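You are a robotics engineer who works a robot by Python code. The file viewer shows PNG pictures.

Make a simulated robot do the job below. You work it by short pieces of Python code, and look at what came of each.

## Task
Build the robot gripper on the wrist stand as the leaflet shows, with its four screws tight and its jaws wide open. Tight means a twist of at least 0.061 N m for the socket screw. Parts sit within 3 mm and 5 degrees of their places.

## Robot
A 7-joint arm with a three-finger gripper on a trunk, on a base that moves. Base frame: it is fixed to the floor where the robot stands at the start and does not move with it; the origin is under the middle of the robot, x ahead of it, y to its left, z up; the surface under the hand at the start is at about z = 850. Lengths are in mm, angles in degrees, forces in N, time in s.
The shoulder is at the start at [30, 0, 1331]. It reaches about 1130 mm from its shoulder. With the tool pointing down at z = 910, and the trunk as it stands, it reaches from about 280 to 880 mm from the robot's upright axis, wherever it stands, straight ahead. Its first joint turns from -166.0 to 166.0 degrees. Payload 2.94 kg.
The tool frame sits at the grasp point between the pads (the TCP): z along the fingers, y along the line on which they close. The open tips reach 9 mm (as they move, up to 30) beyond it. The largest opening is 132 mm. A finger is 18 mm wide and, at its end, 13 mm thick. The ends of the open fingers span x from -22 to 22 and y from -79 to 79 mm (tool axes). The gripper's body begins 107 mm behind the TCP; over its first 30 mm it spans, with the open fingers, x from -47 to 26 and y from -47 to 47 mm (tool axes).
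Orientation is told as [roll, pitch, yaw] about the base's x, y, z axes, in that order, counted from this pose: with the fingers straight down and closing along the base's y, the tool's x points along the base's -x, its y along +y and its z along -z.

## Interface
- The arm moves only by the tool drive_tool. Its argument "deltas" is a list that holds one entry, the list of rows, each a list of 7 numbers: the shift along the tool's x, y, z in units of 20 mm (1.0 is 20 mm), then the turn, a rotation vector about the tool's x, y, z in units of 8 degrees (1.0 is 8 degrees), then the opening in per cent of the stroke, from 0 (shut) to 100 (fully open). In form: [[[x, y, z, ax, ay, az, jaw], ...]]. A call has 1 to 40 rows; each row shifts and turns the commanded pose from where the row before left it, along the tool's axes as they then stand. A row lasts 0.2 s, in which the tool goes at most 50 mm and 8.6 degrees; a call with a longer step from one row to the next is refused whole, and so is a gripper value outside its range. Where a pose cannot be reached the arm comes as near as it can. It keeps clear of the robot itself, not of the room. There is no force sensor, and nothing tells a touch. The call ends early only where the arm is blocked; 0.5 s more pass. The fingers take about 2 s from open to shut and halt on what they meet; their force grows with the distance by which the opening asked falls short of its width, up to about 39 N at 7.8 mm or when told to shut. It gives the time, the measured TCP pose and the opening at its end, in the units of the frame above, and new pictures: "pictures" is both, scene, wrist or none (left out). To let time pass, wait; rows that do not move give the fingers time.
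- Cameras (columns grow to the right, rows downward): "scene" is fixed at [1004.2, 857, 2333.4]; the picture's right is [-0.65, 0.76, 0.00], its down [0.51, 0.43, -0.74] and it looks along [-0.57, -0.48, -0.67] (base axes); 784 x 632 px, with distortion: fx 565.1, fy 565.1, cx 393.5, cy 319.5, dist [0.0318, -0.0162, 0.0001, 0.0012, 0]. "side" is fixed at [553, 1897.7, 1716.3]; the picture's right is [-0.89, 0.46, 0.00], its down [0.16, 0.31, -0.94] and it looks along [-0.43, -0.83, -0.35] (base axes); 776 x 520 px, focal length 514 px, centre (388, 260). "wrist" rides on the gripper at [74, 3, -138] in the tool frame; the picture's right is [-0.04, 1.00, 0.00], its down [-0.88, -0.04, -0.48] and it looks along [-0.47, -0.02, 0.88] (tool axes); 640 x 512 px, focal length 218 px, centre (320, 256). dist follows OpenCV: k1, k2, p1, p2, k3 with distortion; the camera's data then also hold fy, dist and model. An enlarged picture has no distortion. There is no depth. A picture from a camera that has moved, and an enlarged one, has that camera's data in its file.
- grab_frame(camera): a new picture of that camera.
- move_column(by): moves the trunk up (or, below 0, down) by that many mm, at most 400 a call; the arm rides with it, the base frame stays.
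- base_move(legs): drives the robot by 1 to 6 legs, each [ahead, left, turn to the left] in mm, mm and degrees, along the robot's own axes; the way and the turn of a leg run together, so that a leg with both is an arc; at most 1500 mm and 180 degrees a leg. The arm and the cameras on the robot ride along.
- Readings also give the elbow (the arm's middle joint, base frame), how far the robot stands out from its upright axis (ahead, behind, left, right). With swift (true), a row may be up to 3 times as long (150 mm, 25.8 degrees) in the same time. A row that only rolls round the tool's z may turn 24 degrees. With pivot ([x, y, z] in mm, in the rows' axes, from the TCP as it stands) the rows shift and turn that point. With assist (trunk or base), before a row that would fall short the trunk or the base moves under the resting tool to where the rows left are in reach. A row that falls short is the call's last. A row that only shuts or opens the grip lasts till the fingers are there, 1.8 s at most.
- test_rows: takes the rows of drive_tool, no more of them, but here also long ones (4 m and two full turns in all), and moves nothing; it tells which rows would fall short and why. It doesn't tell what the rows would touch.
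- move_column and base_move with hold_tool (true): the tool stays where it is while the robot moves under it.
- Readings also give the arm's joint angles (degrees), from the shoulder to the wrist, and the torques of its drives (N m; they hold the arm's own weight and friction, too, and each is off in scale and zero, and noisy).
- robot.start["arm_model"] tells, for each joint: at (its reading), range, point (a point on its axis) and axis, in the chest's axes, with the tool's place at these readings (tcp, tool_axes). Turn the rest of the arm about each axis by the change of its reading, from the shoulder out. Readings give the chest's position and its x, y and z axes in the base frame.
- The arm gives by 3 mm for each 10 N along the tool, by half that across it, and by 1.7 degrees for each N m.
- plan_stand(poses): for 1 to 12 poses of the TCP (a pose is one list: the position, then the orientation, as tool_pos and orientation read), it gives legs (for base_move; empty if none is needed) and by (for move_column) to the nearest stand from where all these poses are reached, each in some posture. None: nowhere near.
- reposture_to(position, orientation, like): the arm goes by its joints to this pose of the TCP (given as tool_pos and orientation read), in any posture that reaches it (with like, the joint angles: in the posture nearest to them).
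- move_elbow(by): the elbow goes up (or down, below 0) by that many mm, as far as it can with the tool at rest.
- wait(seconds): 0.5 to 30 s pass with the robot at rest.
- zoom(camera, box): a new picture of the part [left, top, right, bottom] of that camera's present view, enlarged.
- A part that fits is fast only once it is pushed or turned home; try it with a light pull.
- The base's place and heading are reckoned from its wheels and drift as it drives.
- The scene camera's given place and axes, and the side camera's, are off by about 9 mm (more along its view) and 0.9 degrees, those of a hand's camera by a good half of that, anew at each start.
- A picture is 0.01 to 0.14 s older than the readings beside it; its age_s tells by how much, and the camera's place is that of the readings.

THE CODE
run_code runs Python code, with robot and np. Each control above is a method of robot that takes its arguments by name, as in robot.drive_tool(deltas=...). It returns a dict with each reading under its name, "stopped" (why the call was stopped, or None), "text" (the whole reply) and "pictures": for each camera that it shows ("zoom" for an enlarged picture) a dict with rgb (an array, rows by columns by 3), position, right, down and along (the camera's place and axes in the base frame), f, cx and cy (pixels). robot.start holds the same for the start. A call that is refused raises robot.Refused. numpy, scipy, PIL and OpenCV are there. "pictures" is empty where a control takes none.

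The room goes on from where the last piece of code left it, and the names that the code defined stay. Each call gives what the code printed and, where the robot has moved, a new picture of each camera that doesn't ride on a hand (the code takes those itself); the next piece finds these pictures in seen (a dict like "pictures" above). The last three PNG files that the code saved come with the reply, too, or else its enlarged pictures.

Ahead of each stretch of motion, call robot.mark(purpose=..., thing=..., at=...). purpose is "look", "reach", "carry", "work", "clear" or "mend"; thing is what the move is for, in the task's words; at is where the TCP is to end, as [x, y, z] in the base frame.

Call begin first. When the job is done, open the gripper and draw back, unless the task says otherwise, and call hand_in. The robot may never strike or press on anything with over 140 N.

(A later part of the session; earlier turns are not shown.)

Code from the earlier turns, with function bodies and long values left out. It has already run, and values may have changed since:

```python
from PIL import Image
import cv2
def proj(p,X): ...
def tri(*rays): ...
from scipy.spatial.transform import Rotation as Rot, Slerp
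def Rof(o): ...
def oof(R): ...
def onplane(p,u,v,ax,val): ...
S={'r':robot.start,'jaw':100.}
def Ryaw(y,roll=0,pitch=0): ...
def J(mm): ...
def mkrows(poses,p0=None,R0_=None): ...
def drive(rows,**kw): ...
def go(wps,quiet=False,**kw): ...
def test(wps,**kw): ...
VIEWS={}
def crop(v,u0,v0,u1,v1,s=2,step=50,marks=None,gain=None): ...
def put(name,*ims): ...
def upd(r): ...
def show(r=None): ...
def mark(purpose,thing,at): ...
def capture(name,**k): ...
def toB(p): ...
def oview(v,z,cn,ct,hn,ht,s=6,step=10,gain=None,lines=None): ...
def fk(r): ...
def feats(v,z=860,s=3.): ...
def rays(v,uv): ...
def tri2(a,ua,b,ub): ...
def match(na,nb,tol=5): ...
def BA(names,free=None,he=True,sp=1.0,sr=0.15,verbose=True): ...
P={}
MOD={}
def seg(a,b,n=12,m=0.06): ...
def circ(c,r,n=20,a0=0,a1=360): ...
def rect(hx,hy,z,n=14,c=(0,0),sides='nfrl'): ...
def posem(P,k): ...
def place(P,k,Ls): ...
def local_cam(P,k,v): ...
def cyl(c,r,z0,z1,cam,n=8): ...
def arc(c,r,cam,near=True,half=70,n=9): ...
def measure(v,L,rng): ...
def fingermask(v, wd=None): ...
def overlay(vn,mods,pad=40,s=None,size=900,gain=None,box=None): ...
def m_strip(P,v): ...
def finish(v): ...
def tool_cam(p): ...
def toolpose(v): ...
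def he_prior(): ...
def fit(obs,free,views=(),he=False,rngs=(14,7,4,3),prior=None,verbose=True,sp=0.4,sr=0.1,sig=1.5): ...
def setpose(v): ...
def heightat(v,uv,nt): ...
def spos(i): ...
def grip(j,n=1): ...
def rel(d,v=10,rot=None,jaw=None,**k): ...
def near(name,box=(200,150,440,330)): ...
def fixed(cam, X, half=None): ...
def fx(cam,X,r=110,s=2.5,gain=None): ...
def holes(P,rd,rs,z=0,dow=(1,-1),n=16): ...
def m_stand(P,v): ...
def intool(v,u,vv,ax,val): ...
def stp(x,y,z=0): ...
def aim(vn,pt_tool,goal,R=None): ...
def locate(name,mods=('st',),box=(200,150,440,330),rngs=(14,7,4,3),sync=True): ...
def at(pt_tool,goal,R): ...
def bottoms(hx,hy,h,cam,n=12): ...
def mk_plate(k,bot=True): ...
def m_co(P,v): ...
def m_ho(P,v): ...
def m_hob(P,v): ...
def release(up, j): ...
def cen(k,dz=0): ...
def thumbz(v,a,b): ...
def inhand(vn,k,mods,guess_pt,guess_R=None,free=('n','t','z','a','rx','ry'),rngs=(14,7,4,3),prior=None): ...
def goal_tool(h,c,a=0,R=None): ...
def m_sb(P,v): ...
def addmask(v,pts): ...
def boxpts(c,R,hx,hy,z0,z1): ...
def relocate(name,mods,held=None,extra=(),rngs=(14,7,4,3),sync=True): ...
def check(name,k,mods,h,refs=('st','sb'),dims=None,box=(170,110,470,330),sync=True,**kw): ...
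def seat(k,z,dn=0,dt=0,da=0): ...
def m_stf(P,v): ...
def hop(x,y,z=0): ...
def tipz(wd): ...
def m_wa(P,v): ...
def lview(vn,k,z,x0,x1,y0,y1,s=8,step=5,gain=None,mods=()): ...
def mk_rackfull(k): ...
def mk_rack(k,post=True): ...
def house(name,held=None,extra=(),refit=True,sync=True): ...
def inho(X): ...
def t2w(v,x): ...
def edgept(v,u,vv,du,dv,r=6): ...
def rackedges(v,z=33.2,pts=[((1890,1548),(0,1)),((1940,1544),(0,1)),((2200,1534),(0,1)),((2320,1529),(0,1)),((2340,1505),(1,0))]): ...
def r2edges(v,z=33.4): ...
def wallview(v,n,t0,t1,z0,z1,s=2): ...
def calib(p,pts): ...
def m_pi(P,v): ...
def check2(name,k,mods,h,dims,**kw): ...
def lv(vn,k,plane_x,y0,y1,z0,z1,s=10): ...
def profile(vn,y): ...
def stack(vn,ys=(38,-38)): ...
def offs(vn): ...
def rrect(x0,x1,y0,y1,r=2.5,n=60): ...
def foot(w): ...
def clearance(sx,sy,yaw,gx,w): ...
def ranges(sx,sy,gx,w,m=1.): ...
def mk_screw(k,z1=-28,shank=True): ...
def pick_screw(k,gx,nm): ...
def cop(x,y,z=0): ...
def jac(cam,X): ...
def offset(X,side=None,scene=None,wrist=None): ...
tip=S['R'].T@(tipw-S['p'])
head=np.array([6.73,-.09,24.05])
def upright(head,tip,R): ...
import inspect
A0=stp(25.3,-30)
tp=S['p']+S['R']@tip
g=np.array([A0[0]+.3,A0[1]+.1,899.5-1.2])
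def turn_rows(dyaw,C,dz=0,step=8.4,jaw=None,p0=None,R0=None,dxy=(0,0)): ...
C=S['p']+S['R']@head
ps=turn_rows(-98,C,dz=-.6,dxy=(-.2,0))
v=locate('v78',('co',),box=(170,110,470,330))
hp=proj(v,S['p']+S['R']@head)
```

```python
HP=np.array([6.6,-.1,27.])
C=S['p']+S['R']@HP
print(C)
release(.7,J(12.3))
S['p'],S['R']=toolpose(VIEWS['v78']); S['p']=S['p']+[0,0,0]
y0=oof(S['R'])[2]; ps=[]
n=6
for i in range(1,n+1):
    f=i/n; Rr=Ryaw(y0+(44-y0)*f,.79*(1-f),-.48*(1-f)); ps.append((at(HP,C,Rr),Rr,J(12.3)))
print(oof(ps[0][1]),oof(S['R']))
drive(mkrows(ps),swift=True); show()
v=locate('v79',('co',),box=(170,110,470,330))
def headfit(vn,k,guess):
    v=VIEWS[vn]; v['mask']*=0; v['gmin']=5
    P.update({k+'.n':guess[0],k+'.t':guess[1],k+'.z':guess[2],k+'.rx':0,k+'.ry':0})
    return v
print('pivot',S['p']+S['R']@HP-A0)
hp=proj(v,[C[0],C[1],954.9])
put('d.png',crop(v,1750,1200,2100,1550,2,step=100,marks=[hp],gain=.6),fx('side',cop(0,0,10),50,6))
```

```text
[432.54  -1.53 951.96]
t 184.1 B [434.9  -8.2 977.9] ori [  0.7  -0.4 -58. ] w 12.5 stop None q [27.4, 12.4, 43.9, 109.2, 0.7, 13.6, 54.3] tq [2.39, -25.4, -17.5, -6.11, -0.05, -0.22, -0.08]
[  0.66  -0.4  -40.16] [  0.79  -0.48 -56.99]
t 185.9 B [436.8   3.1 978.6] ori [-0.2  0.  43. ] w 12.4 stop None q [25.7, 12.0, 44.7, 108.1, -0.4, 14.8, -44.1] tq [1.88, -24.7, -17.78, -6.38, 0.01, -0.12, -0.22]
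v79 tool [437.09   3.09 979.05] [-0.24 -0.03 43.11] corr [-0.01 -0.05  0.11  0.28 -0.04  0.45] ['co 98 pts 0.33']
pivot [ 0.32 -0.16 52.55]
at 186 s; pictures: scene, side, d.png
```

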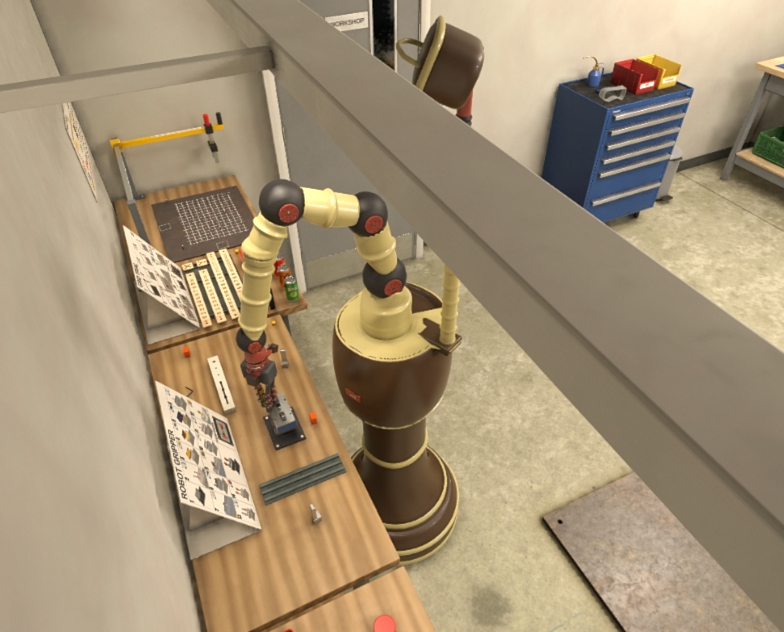

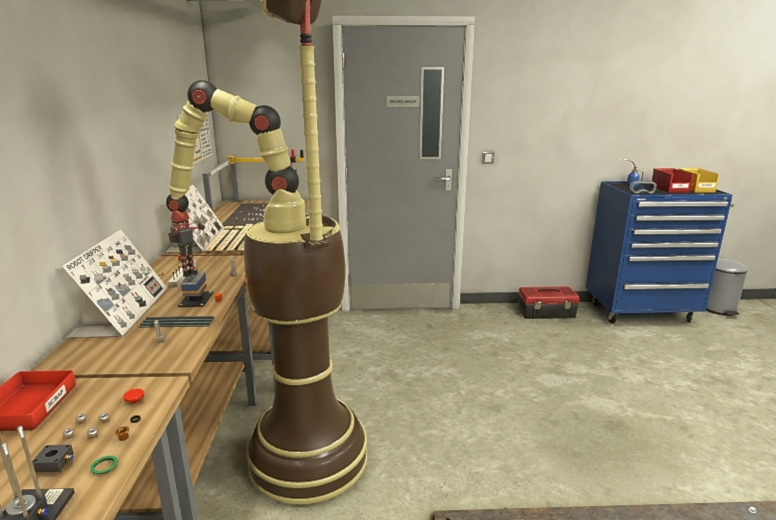

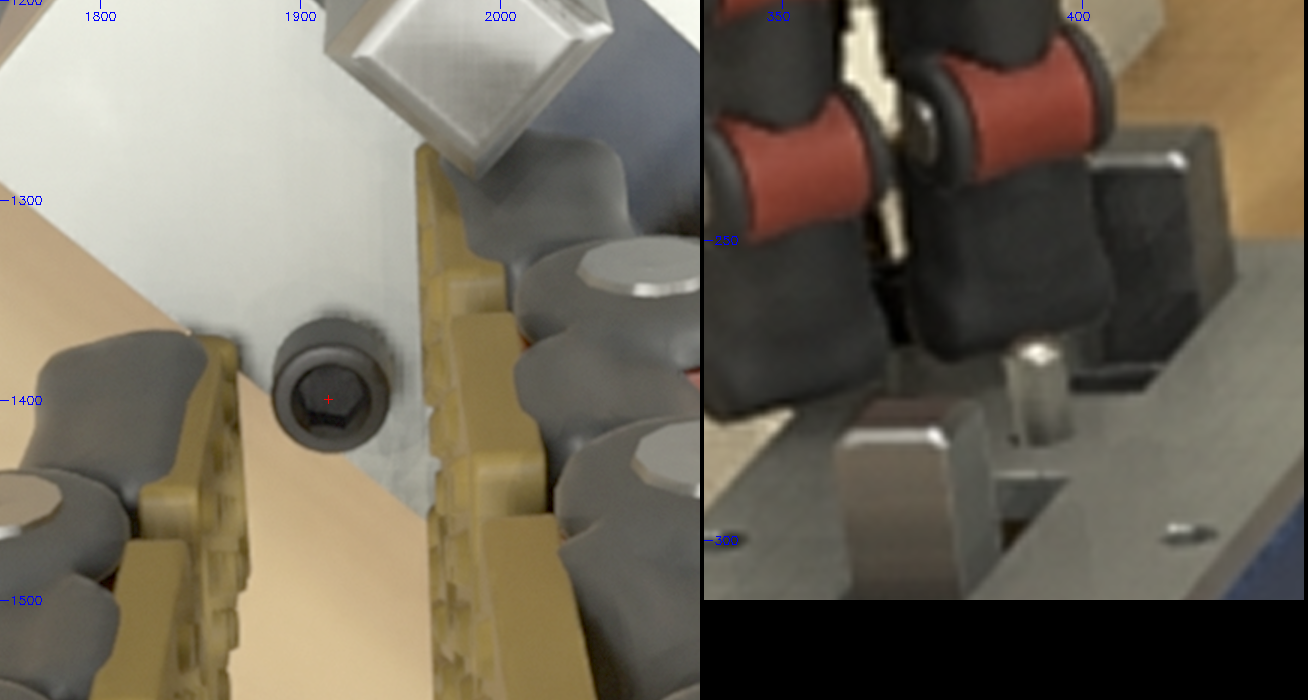

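```python
def roll(dyaw,dz=0,n=None,piv=None,jaw=None):
    n=n or int(np.ceil(abs(dyaw)/18)); j=S['jaw'] if jaw is None else jaw
    return [[0,0,-dz/20/n,0,0,-dyaw/8/n,j]]*n
def hz(nm): return capture(nm,box=(270,190,376,275))
grip(0); va=hz('v80a')
try:
    drive(roll(-102,-.7),pivot=[6.6,-.1,27.]); show()
except robot.Refused as e:
    print('refused',e); drive(roll(-102,-.7),pivot=[6.6,-.1,27.],swift=True); show()
v=locate('v80',('co',),box=(170,110,470,330))
print('pivot',S['p']+S['R']@HP-A0)
print(va['rgb'].shape,va['f'],va['cx'],va['cy'],v['cx'],v['cy'])
put('e.png',crop(va,1820,1280,2020,1480,3.5,step=100,gain=.5),crop(v,1820,1280,2020,1480,3.5,step=100,gain=.5))
```

```text
t 186.8 B [436.9   3.4 977.2] ori [-0.2  0.  43. ] w 8.0 stop None q [25.7, 12.1, 44.7, 108.1, -0.2, 14.8, -44.4] tq [3.82, -26.62, -17.82, -5.79, 0.01, -0.15, -0.19]
t 188.5 B [435.3  -7.8 977.1] ori [  0.1   0.2 -59.1] w 8.0 stop None q [27.4, 11.9, 45.1, 107.9, 0.9, 15.0, 55.1] tq [3.92, -25.92, -18.2, -6.26, -0.08, -0.23, -0.21]
v80 tool [436.19  -7.46 977.51] [  0.16   0.13 -58.78] corr [-0.03 -0.08  0.32  0.92  0.32  0.41] ['co 114 pts 0.54']
pivot [ 0.61 -0.37 51.03]
(1650, 3840, 3) 1306.1999999999998 1920.0 1536.0 1920.0 1536.0
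at 188 s; pictures: scene, side, e.png
```

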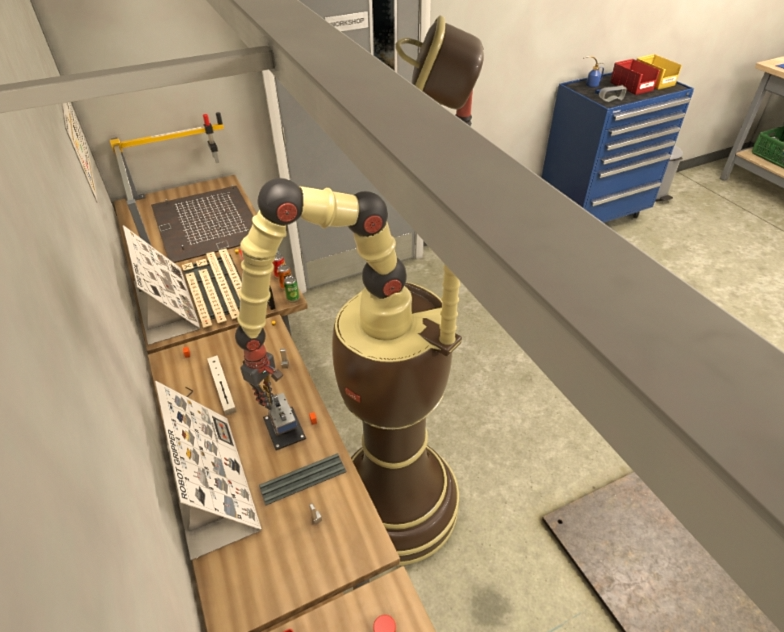

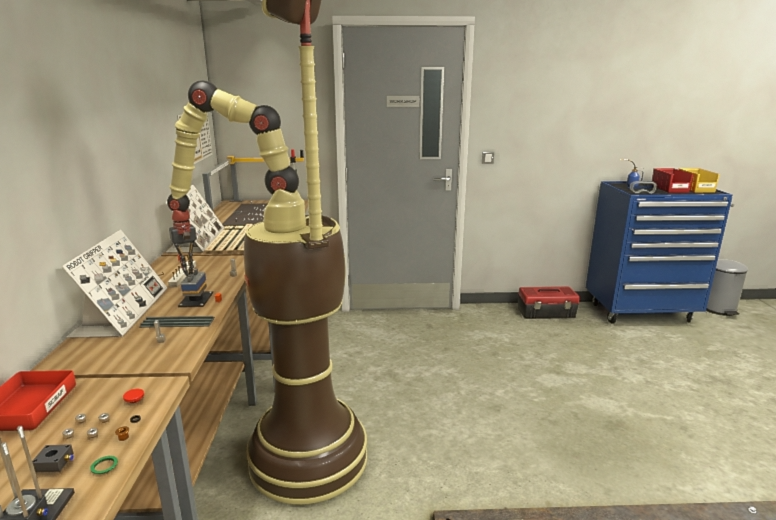

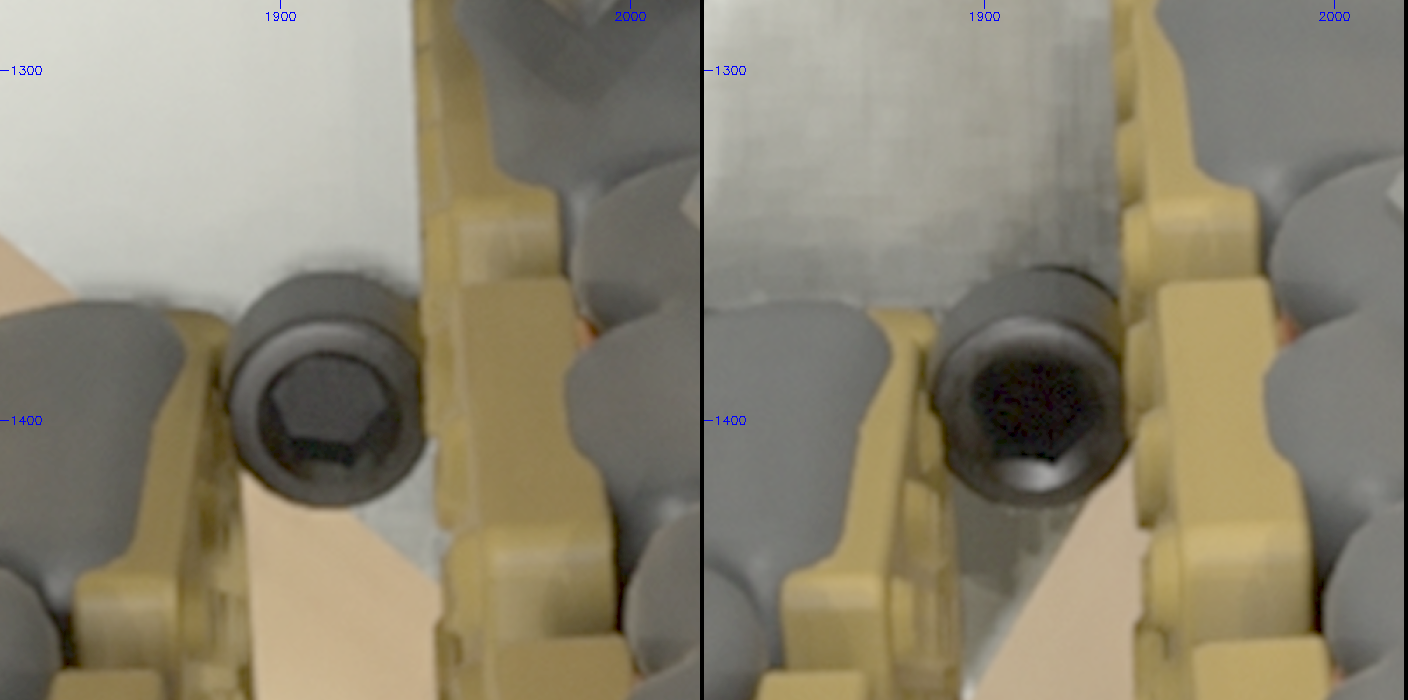

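```python
def headonly(k):
    def m(P,v):
        cam=local_cam(P,k,v); R=P['sc.R']
        return place(P,k,[arc([0,0,-.3],R-.1,cam,False,55,16),arc([0,0,-P['sc.hh']],R,cam,True,50,14)])
    return m
for k in ('h0','h1','h2','h3'): MOD[k]=headonly(k)
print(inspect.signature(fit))
ims=[]
for vn in ('v77','v78','v79','v80'):
    v=VIEWS[vn]; v['mask']*=0; v['gmin']=3
    P.update({'h0.n':A0[0]+.3,'h0.t':A0[1],'h0.z':954.8,'h0.a':0,'h0.rx':0,'h0.ry':0})
    fit([(vn,'h0')],['h0.n','h0.t'],sig=.7,rngs=(6,4,3),verbose=False)
    c=cen('h0'); print(vn,c-A0,proj(v,c),'cam',v['position'])
    v['hc']=proj(v,c)
    ims.append(crop(v,1860,1330,1970,1440,3.2,step=100,gain=.5,marks=np.vstack([proj(v,L) for L in MOD['h0'](P,v)])[::3]))
put('a.png',*ims)
```

```text
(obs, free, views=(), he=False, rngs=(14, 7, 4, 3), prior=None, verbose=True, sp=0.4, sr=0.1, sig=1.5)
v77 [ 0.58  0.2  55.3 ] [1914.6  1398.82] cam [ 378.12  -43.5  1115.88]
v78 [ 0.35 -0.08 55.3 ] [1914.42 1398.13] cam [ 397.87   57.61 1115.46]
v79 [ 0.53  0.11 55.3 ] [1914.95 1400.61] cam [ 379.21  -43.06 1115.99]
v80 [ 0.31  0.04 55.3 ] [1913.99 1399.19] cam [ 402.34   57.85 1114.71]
at 188 s; pictures: a.png
```

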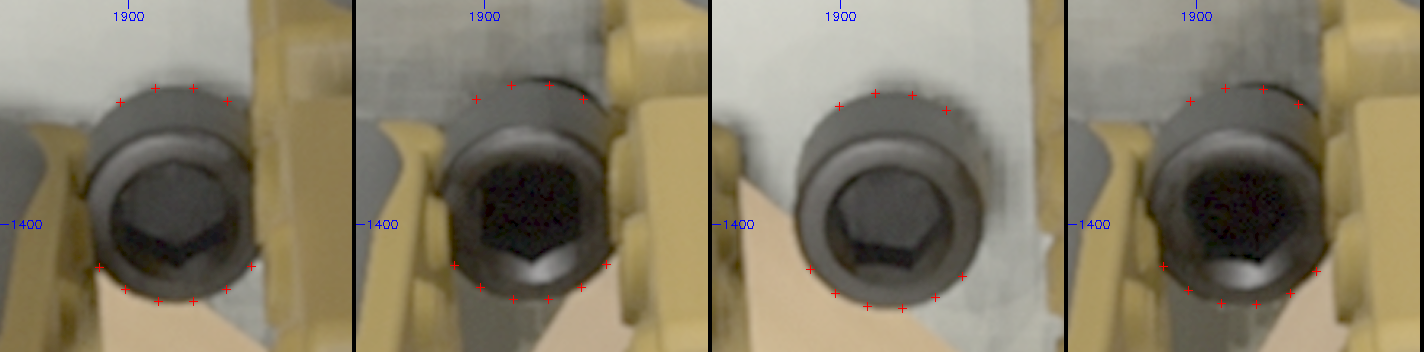

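```python
WO=J(11.8)
def stroke_rows(a,up=.35,dn=.35,d=(0,0),aback=None):
    ab=a if aback is None else aback
    back=[[d[0]/100,d[1]/100,-up/100,0,0,-ab/40,WO]]*5
    return [[0,0,0,0,0,0,WO]]+back+[[0,0,0,0,0,0,0.]]+[[0,0,dn/100,0,0,a/40,0.]]*5
def headz(vn,A,off=(.4,.05),k='h0',z0=954.5):
    v=VIEWS[vn]; v['mask']*=0; v['gmin']=3
    P.update({k+'.n':A[0]+off[0],k+'.t':A[1]+off[1],k+'.z':z0,k+'.a':0,k+'.rx':0,k+'.ry':0})
    fit([(vn,k)],[k+'.n',k+'.t'],sig=.7,rngs=(8,4,3),verbose=False)
    c=cen(k); d=c-v['position']; u=d[:2]/np.linalg.norm(d[:2]); s=np.linalg.norm(d[:2])/-d[2]
    e=c[:2]-(A[:2]+off); z=z0+(e@u)/s
    print(vn,'head top over cover %.2f'%(z-946.65),'side',round(float(e@[-u[1],u[0]]),2),'px',proj(v,c).round(1)); return z
mark('work','socket screw 1',S['p'])
PV=[6.6,-.1,27.]
drive(stroke_rows(107,up=1.0,aback=104)+stroke_rows(107),pivot=PV); show()
drive(stroke_rows(107)*2,pivot=PV); show()
v=locate('v81',('co',),box=(170,110,470,330))
print('pivot',S['p']+S['R']@HP-A0)
for vn in ('v77','v78','v79','v80','v81'): headz(vn,A0)
put('a.png',crop(v,1650,1150,2150,1650,1.4,step=100,gain=.6),fx('side',cop(0,0,10),50,6))
```

```text
Traceback (most recent call last):
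  File "code112", line 15, in <module>
    drive(stroke_rows(107,up=1.0,aback=104)+stroke_rows(107),pivot=PV); show()
    ~~~~~^^^^^^^^^^^^^^^^^^^^^^^^^^^^^^^^^^^^^^^^^^^^^^^^^^^^^^^^^^^^^
  File "code8", line 50, in drive
    r=robot.drive_tool(deltas=[rows[i:i+40]],**kw); upd(r); S['jaw']=rows[i:i+40][-1][6]; LOG.append({k:v for k,v in r.items() if k not in('pictures','text')})
Refused: row 2 steps farther than a row can; nothing moved
at 188 s; pictures: scene, side
```

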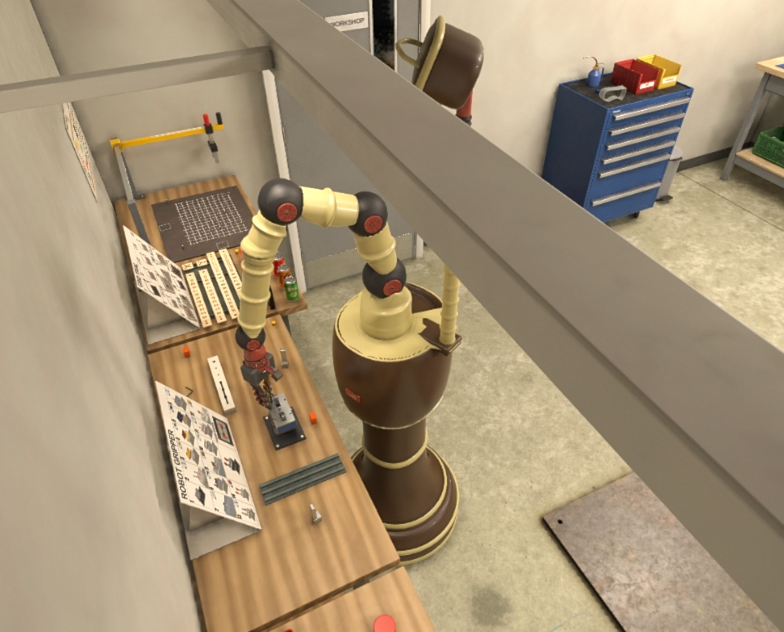

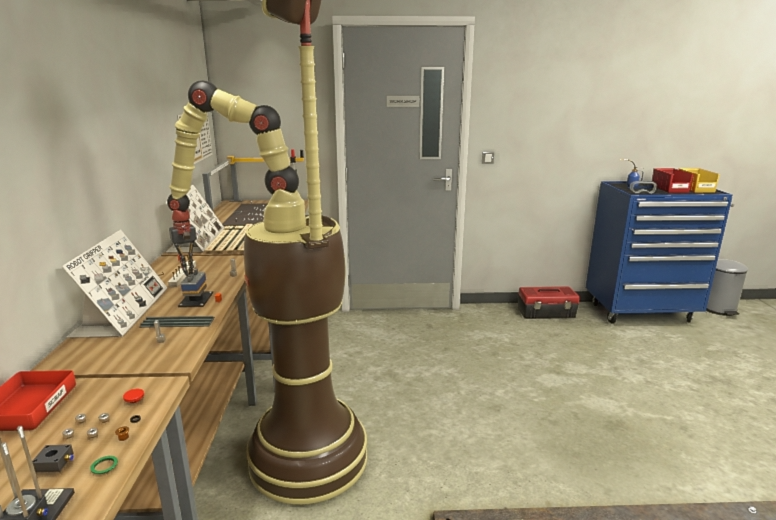

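```python
def stroke_rows(a,up=.35,dn=.35,aback=None,n=7):
    ab=a if aback is None else aback
    return [[0,0,0,0,0,0,WO]]+[[0,0,-up/20/n,0,0,-ab/8/n,WO]]*n+[[0,0,0,0,0,0,0.]]+[[0,0,dn/20/n,0,0,a/8/n,0.]]*n
NR=6
try:
    drive(stroke_rows(107,up=1.0,aback=104,n=NR)+stroke_rows(107,n=NR),pivot=PV); show()
except robot.Refused as e:
    print(e); NR=7
    drive(stroke_rows(107,up=1.0,aback=104,n=NR)+stroke_rows(107,n=NR),pivot=PV); show()
drive(stroke_rows(107,n=NR)*2,pivot=PV); show()
v=locate('v81',('co',),box=(170,110,470,330))
print('pivot',S['p']+S['R']@HP-A0)
for vn in ('v77','v78','v79','v80','v81'): headz(vn,A0)
put('a.png',crop(v,1650,1150,2150,1650,1.4,step=100,gain=.6),fx('side',cop(0,0,10),50,6))
```

```text
row 9 steps farther than a row can; nothing moved
t 197.7 B [433.8  -7.2 977.6] ori [  0.1   0.1 -62.1] w 8.0 stop None q [27.4, 11.2, 46.1, 107.4, 1.0, 15.2, 58.0] tq [2.86, -26.28, -18.2, -5.87, 0.0, -0.3, -0.24]
t 207.8 B [433.7  -6.9 977.8] ori [  0.1   0.1 -62.3] w 7.6 stop None q [27.4, 11.4, 46.9, 106.7, 1.2, 15.0, 58.1] tq [4.23, -26.96, -18.68, -6.96, -0.39, -0.57, -0.08]
v81 tool [437.09  -6.14 978.3 ] [  0.08   0.03 -60.48] corr [-0.07 -0.02  1.82  3.41  0.81  0.5 ] ['co 110 pts 0.54']
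pivot [ 1.67  0.99 51.8 ]
v77 head top over cover 8.69 side 0.01 px [1914.6 1398.8]
v78 head top over cover 8.35 side -0.1 px [1914.4 1398.1]
v79 head top over cover 8.49 side -0.04 px [1914.9 1400.6]
v80 head top over cover 8.07 side -0.08 px [1914.  1399.2]
v81 head top over cover 7.62 side 0.08 px [1903.4 1400.8]
at 208 s; pictures: scene, side, a.png
```

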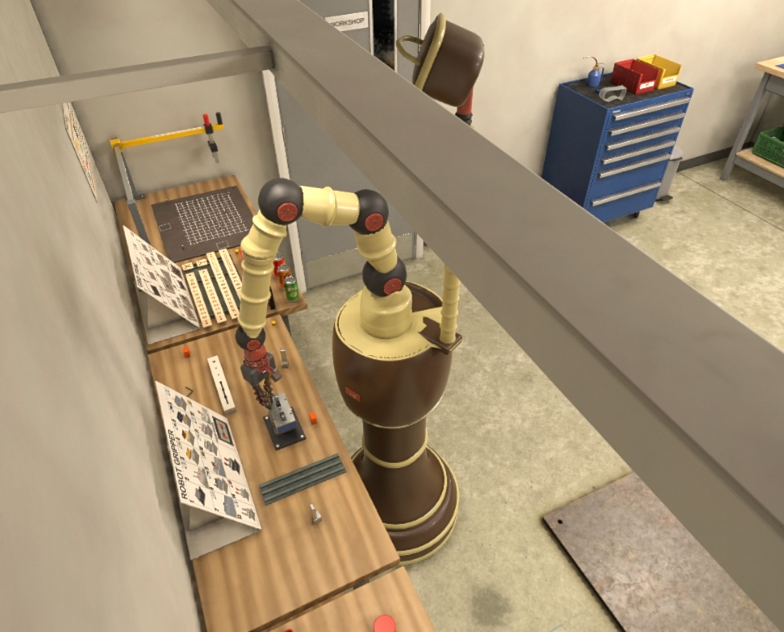

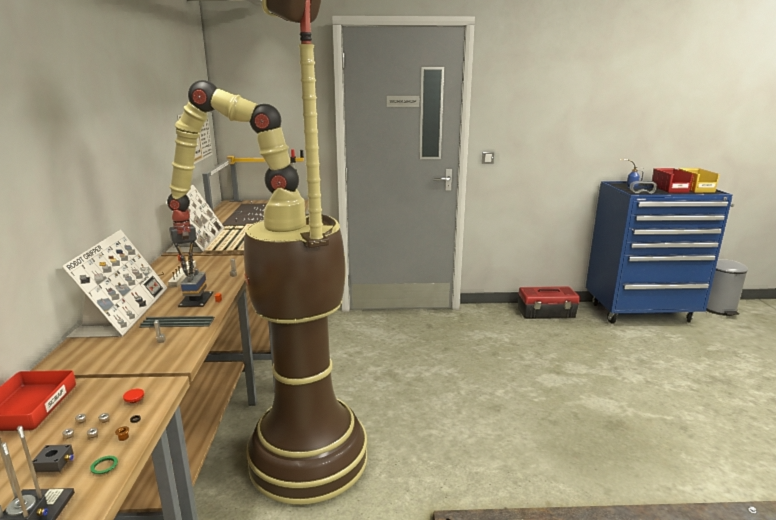

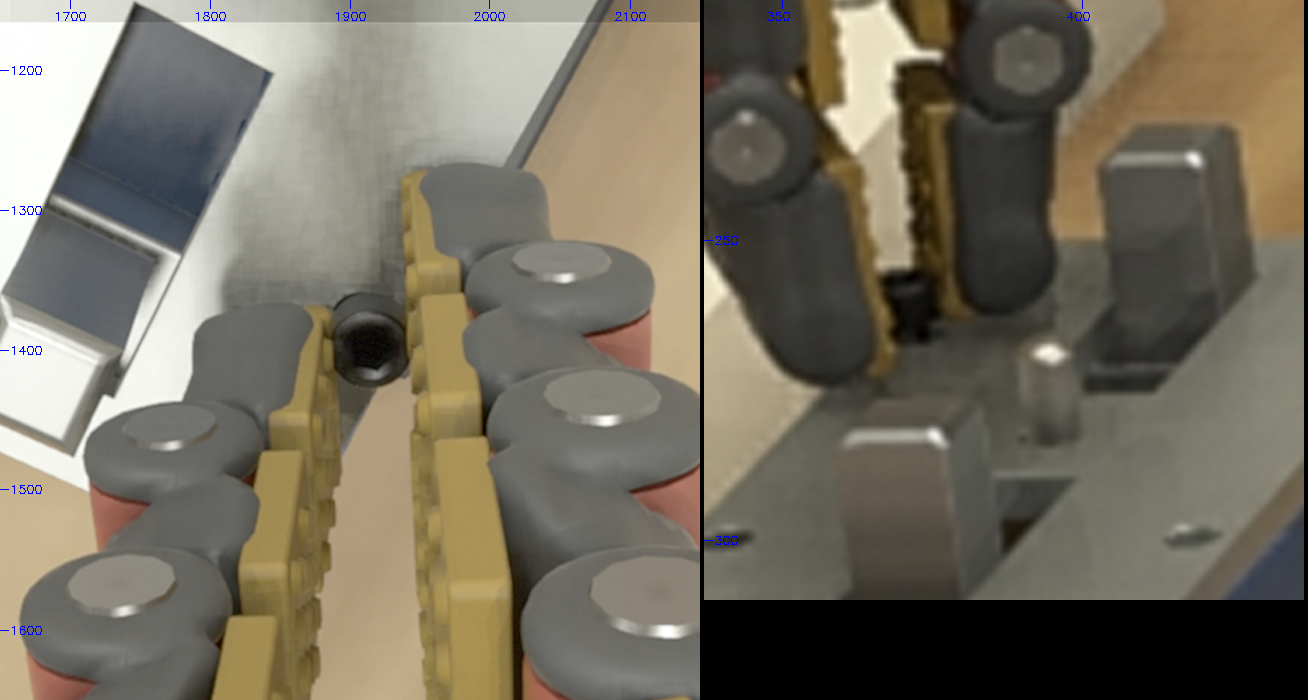

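```python
v=capture('v82',box=(110,60,530,380))
put('a.png',cv2.resize(crop(v,660,360,3180,2280,1,step=200),None,fx=.55,fy=.55,interpolation=cv2.INTER_AREA))
print(list(MOD))
```

```text
['strip', 'st', 'ye', 'br', 'yeb', 'brb', 'co', 'ho', 'hob', 'sb', 'stf', 'wa', 'r1', 'r1n', 'r1f', 'r2', 'r2n', 'r2f', 'pi', 's0', 's1', 's2', 's3', 'h0', 'h1', 'h2', 'h3']
at 208 s; pictures: a.png
```

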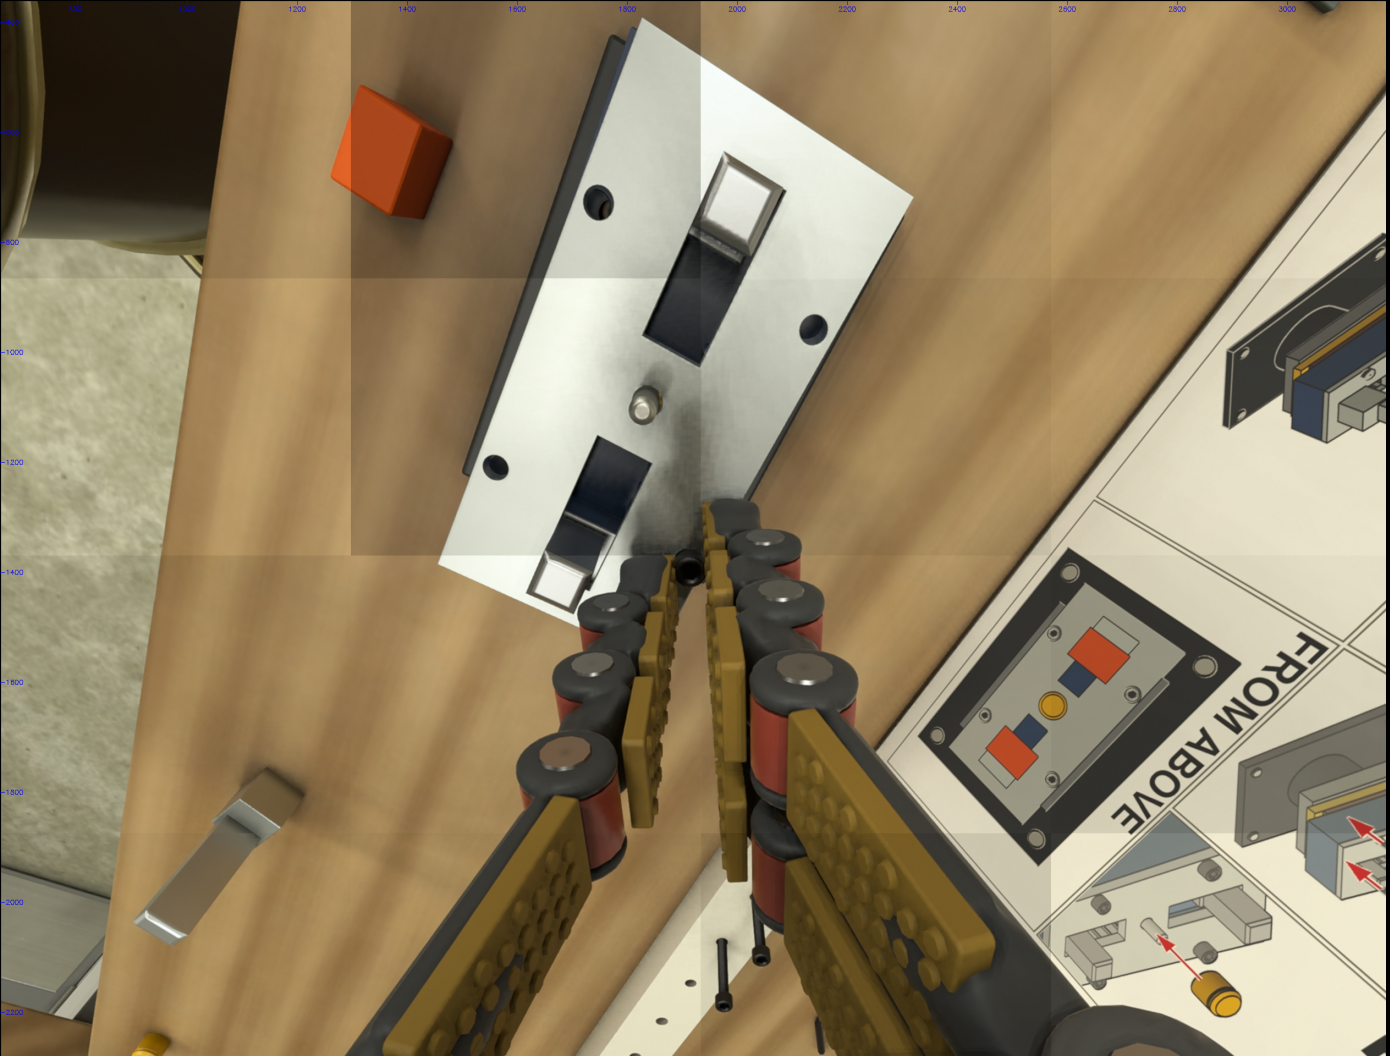

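```python
P_co0={k:P[k] for k in P if k.startswith('co.')}
v=VIEWS['v82']; 
# start from the cover-derived pose
fit([('v82','co')],[],views=['v82'],rngs=(25,14,7,4,3),sp=3,sr=1.,sig=.7); print(toolpose(v)[0],oof(toolpose(v)[1]))
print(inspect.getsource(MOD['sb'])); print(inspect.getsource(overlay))
ms=np.vstack([proj(v,L) for L in MOD['sb'](P,v)])
put('a.png',crop(v,1400,360,2400,1550,1,step=200,marks=ms[::2],gain=.7))
z=fixed('side',cop(25,-30,5)); u,w=proj(z,cop(25,-30,5)); put('b.png',crop(z,u-40,w-40,u+40,w+40,10,step=10,gain=.6)); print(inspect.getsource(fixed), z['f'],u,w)
```

```text
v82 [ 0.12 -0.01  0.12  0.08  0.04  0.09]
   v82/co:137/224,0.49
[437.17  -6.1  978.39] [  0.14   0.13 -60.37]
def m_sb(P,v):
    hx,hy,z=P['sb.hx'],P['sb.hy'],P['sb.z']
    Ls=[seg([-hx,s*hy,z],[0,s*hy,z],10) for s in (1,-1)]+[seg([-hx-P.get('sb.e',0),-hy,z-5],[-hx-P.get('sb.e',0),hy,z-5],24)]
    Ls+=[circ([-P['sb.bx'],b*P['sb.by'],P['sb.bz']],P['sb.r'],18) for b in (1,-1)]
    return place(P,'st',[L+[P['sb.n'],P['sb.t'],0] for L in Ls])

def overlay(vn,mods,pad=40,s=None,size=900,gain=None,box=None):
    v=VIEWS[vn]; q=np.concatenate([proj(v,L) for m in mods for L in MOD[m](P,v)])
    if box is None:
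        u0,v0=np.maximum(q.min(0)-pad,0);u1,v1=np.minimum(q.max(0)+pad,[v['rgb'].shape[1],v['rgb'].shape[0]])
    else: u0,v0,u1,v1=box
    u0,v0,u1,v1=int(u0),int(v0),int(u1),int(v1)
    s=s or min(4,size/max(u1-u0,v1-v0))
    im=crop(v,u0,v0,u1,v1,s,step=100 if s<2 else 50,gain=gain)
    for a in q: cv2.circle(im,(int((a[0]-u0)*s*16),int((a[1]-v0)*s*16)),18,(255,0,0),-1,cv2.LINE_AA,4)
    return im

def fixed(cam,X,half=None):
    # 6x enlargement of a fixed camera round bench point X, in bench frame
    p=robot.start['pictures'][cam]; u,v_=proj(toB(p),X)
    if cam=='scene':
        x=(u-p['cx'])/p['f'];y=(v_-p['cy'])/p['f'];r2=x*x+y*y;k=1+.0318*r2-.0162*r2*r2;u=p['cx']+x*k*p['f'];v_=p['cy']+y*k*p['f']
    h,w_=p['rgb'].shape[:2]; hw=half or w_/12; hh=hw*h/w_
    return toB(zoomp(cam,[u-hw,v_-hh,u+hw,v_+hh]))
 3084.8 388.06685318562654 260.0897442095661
at 208 s; pictures: a.png, b.png
```

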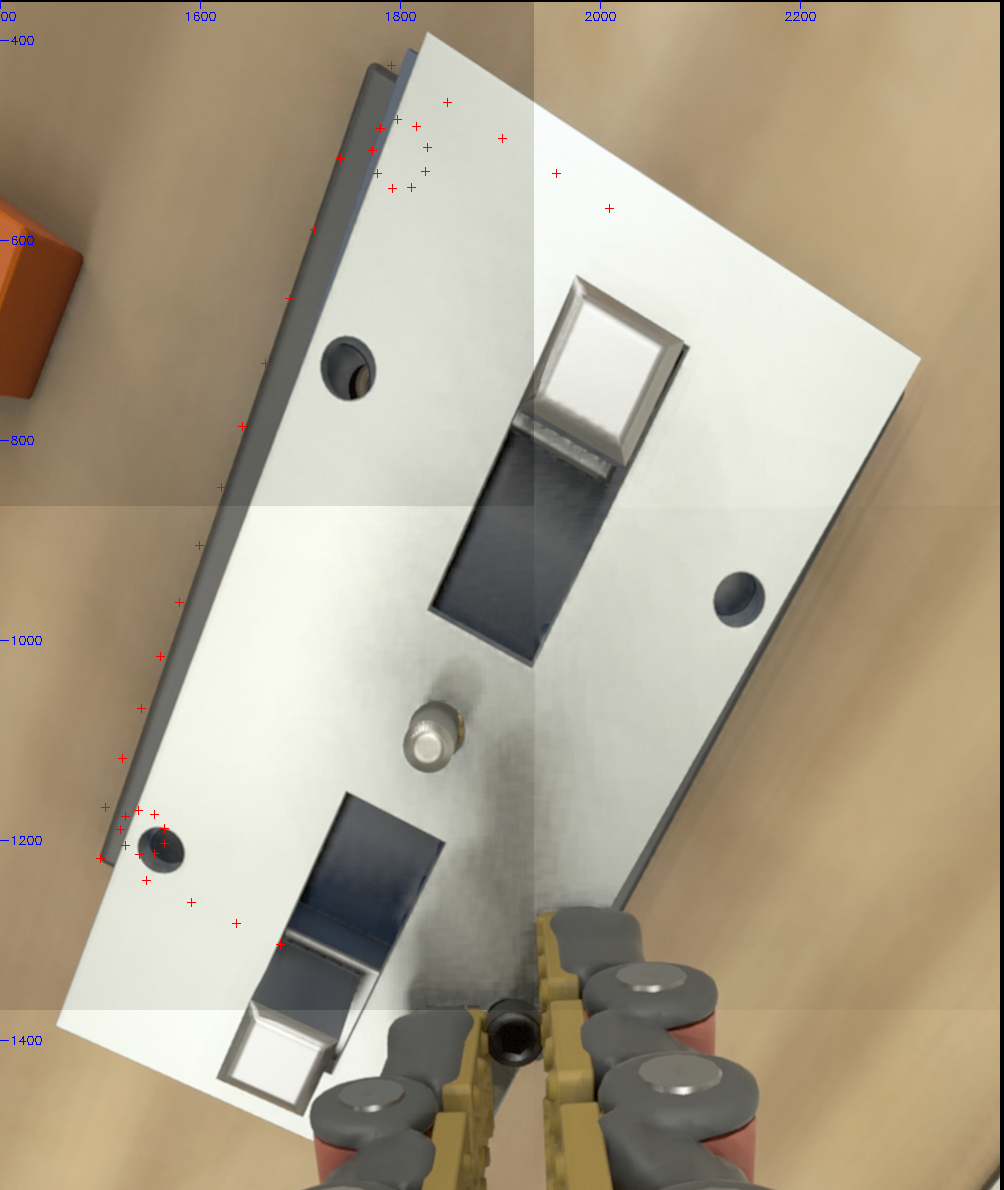

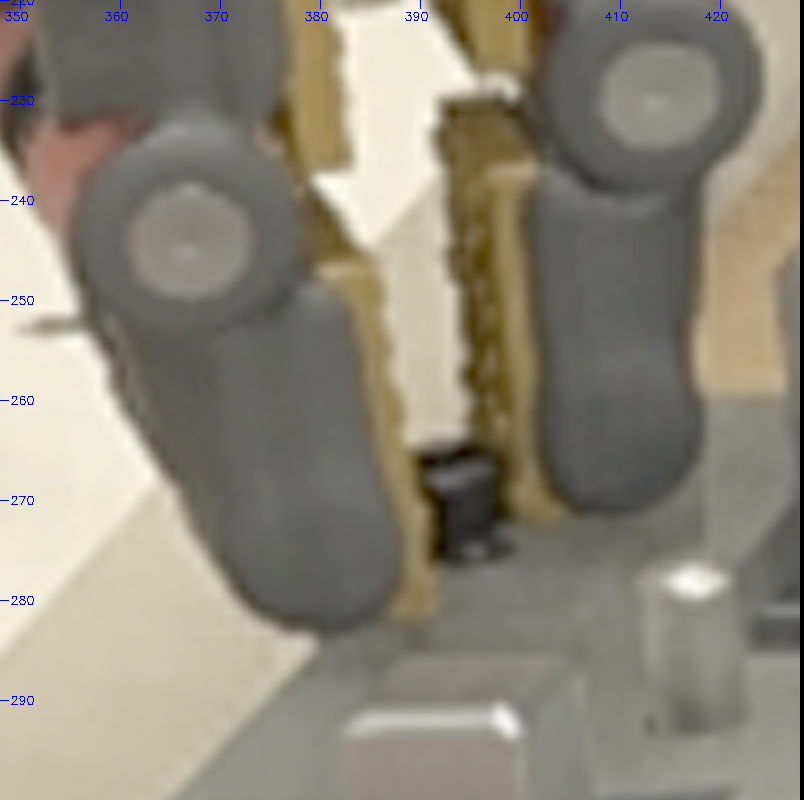

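```python
def m_sbs(P,v):
    hx,hy,z=P['sb.hx']+.2,P['sb.hy']+.2,P['sb.z']-.4
    return place(P,'st',[seg([-hx,-hy+4,z],[-hx,hy-4,z],24),seg([hx,-45,z],[hx,20,z],14),seg([-hx+1.5,hy,z],[-hx+4.5,hy,z],4),seg([-hx+.8,-hy,z],[-hx+2.3,-hy,z],3)])
MOD['sbs']=m_sbs
v=VIEWS['v82']
ms=np.vstack([proj(v,L) for L in MOD['sbs'](P,v)])
for L in MOD['sbs'](P,v):
    a=measure(v,L,25); q=proj(v,L); print(((q-a[0])*a[1]).sum(1)[a[2]].round(1))
v0=VIEWS['v80']
for L in MOD['sbs'](P,v0):
    a=measure(v0,L,10); q=proj(v0,L); print('v80',((q-a[0])*a[1]).sum(1)[a[2]].round(1))
put('a.png',crop(v,1400,360,2400,1550,.7,step=200,marks=ms[::2],gain=.7),crop(v0,1400,360,2400,1550,.7,step=200,marks=np.vstack([proj(v0,L) for L in MOD['sbs'](P,v0)])[::2],gain=.7))
```

```text
[-13.7 -13.4 -12.9 -12.4 -11.8 -11.4 -10.8 -10.4  -9.8  -9.3  -8.9  -8.3  -7.7  -7.2  -6.6  -6.   -5.5  -4.8  -4.1  -3.6  -3.   -2.2  -1.7  -0.9]
[4.3 4.3 4.2 4.3 4.3 4.2 4.3 4.4 4.2 4.3]
[-6.1 -5.9 -5.9 -5.7]
[19.8]
v80 [-1.6 -1.6 -1.6 -1.5 -1.7 -1.4 -1.5 -1.4 -1.5 -1.5 -1.3 -1.4 -1.5 -1.3 -1.4 -1.4 -1.3 -1.3]
v80 [ 4.9 -3.4 -3.5 -3.6 -3.7 -3.7 -3.7 -3.8 -3.8 -3.9 -3.9 -4.1]
v80 []
v80 [2.1 1.3 1. ]
at 208 s; pictures: a.png
```

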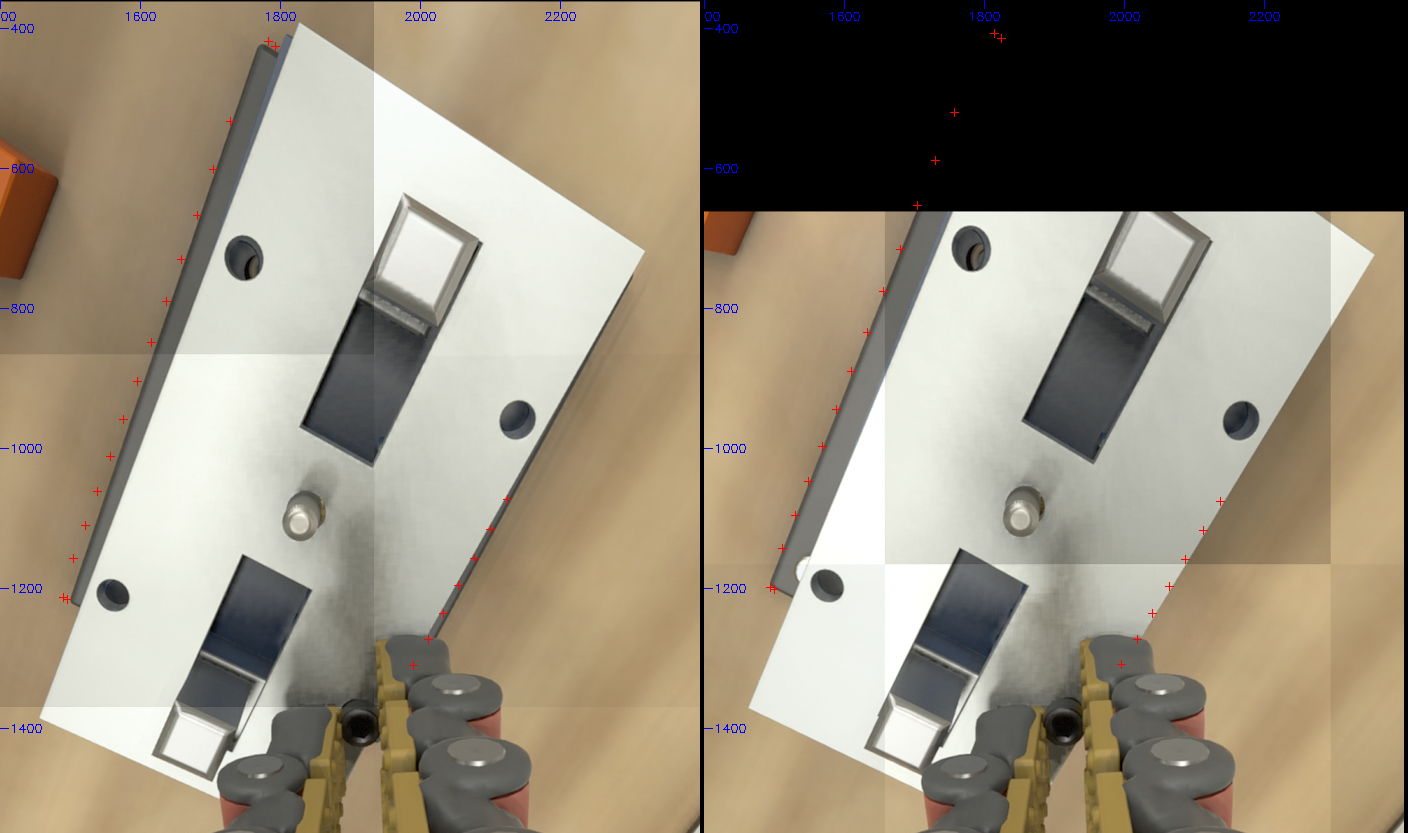

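```python
import os
print(os.getcwd(), sorted(os.listdir('.'))[-30:])
c=np.array(Image.open('c.png'))[:600,904:1504]
d=np.array(Image.open('d.png'))[:600,704:1304]
n_=fx('side',cop(0,0,10),50,6)
def g(im): return cv2.resize((255*(im[200:400,110:310]/255.)**.55).astype(np.uint8),None,fx=3.4,fy=3.4,interpolation=cv2.INTER_CUBIC)
acc=np.mean([fx('side',cop(0,0,10),50,6).astype(float) for i in range(4)],0)
put('a.png',g(c),g(acc))
```

```text
/workdir/runs/start0 ['.link', '.mark', '.new', '.shown', 'a.png', 'b.png', 'c.png', 'd.png', 'e.png', 'leaf1.png', 'now.json', 'pics', 'printed.txt']
at 208 s; pictures: a.png
```

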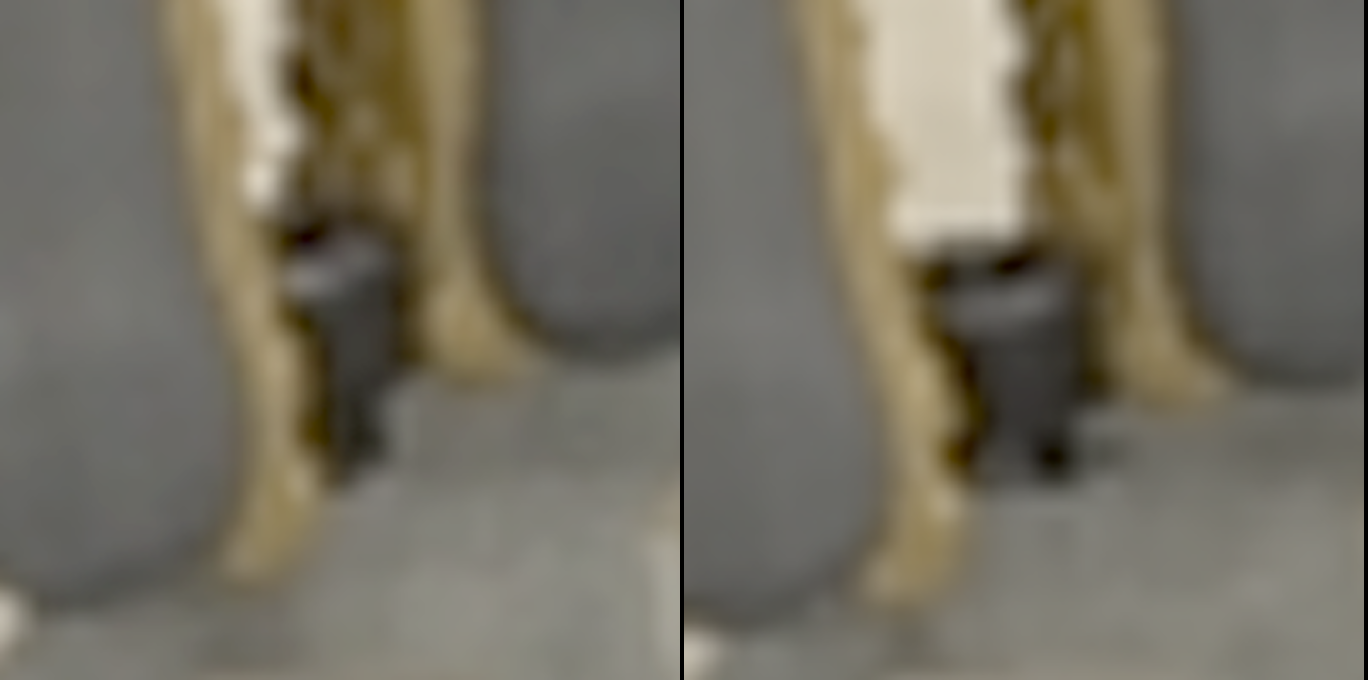

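```python
def foot(w,th=15.6): return np.vstack([rrect(3.5,22.7,w/2,w/2+th),rrect(-22.7,-3.5,w/2,w/2+th),rrect(-9.7,9.7,-w/2-th,-w/2)])
for nm,(sx,sy) in dict(BR=(25.3,-30),BL=(25.3,30),FR=(-25.3,-30),FL=(-25.3,30)).items():
    for gx in (6.5,-6.5): print(nm,gx,ranges(sx,sy,gx,8.5,1.),ranges(sx,sy,gx,12.6,1.))
# true pose from the base edges, then the cover
v=VIEWS['v82']
def m_sbs(P,v):
    hx,hy,z=P['sb.hx']-.1,P['sb.hy']-.1,P['sb.z']-.4
    return place(P,'st',[seg([-hx,-hy+4,z],[-hx,hy-4,z],24),seg([hx,-20,z],[hx,20,z],10),seg([-hx+1.5,hy,z],[-hx+4.5,hy,z],6),seg([-hx+.8,-hy,z],[-hx+2.3,-hy,z],4)])
MOD['sbs']=m_sbs
P.update({'co.n':406.8,'co.t':29.2,'co.a':-1.75})
fit([('v82','co')],[],views=['v82'],rngs=(25,14,7,4,3),sp=3,sr=1.,sig=.7)
fit([('v82','co'),('v82','sbs')],['co.n','co.t','co.a'],views=['v82'],rngs=(7,4,3),sp=3,sr=1.,sig=.7)
tp,tR=toolpose(v); print(tp,oof(tR),tp+tR@HP-A0)
for s in ((25.3,-30),(25.3,30),(-25.3,-30),(-25.3,30)): print(s,cop(*s)-stp(*s))
```

```text
BR 6.5 [(-144, -134), (-62, 46), (116, 130)] [(-148, -134), (-52, 46)]
BR -6.5 [(-170, -84), (-6, 18), (174, 174)] [(-170, -86), (-6, 22), (174, 174)]
BL 6.5 [(-98, 6), (162, 174)] [(-94, 6), (158, 174)]
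BL -6.5 [(-170, -118), (-46, -36), (50, 64), (134, 174)] [(-170, -128), (-46, -32), (134, 174)]
FR 6.5 [(-18, 6), (82, 174)] [(-22, 6), (86, 174)]
FR -6.5 [(-130, -116), (-46, 62), (134, 144)] [(-46, 52), (134, 148)]
FL 6.5 [(-170, -134), (-64, -50), (36, 46), (118, 174)] [(-170, -134), (32, 46), (128, 174)]
FL -6.5 [(-170, -162), (-6, 96), (174, 174)] [(-170, -158), (-6, 94), (174, 174)]

  v82 [ 0.11  0.   -1.07 -1.9  -0.58  0.08]
   v82/co:136/224,0.50
co.n=406.94(0.29) co.t=28.76(0.15) co.a=-1.76(0.05)
  v82 [ 0.1  -0.03 -1.08 -1.79 -1.01  0.09]
   v82/co:139/224,0.50 v82/sbs:31/44,0.10
[435.3   -7.15 978.38] [  0.15   0.11 -61.56] [ 0.    0.09 51.9 ]
(25.3, -30) [-0.8  -0.59 47.15]
(25.3, 30) [ 0.48 -0.62 47.15]
(-25.3, -30) [-0.78  0.49 47.15]
(-25.3, 30) [ 0.51  0.46 47.15]
at 208 s; pictures: none, as the robot has not moved
```

```python
S['p'],S['R']=toolpose(VIEWS['v82']); p0,R0=S['p'].copy(),S['R'].copy()
mark('clear','socket screw 1',p0+[0,0,28])
grip(J(11.3)); S['p'],S['R']=p0,R0
Rg=Ryaw(-.5); gx=-6.5; hov=at([gx,0,50],cen('s1'),Rg)
mark('reach','socket screw 2',hov)
go([(p0+[.6,0,26],R0,70),(p0+[25,-35,38],Ryaw(-50),200),([hov[0]-10,hov[1]+25,hov[2]+30],Ryaw(-8),200),(hov,Rg,80)],v=200,jaw=J(20),jaw_at=.4)
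v=locate('v83',('strip',),box=(200,170,530,260))
print(S['R'].T@(cen('s1')-S['p']))
put('a.png',crop(v,1500,1020,2500,1560,1.2,step=100,marks=[proj(v,cen(k)) for k in ('s1','s2','s3')]))
```

```text
t 208.7 B [435.9  -7.7 978.9] ori [  0.    0.3 -62. ] w 10.8 stop None q [27.4, 11.4, 46.8, 106.5, 1.0, 15.2, 57.9] tq [2.28, -24.84, -18.03, -6.2, -0.05, -0.17, -0.09]
t 212.2 B [ 539.7 -198.6  958.6] ori [  0.1   0.2 -62.6] w 20.0 stop None q [46.8, 27.7, 39.4, 86.1, 0.4, 26.5, 39.7] tq [2.61, -33.02, -20.21, -9.0, -0.03, -0.28, -0.16]
  err [-2.   -1.84 -0.01] rows 15
v83 tool [ 538.87 -198.58  958.26] [  0.1    0.23 -62.61] corr [-0.    0.02 -0.01 -0.87  0.01 -0.34] ['strip 2 pts 1.24']
[ 0.01  7.05 49.66]
at 212 s; pictures: scene, side, a.png
```

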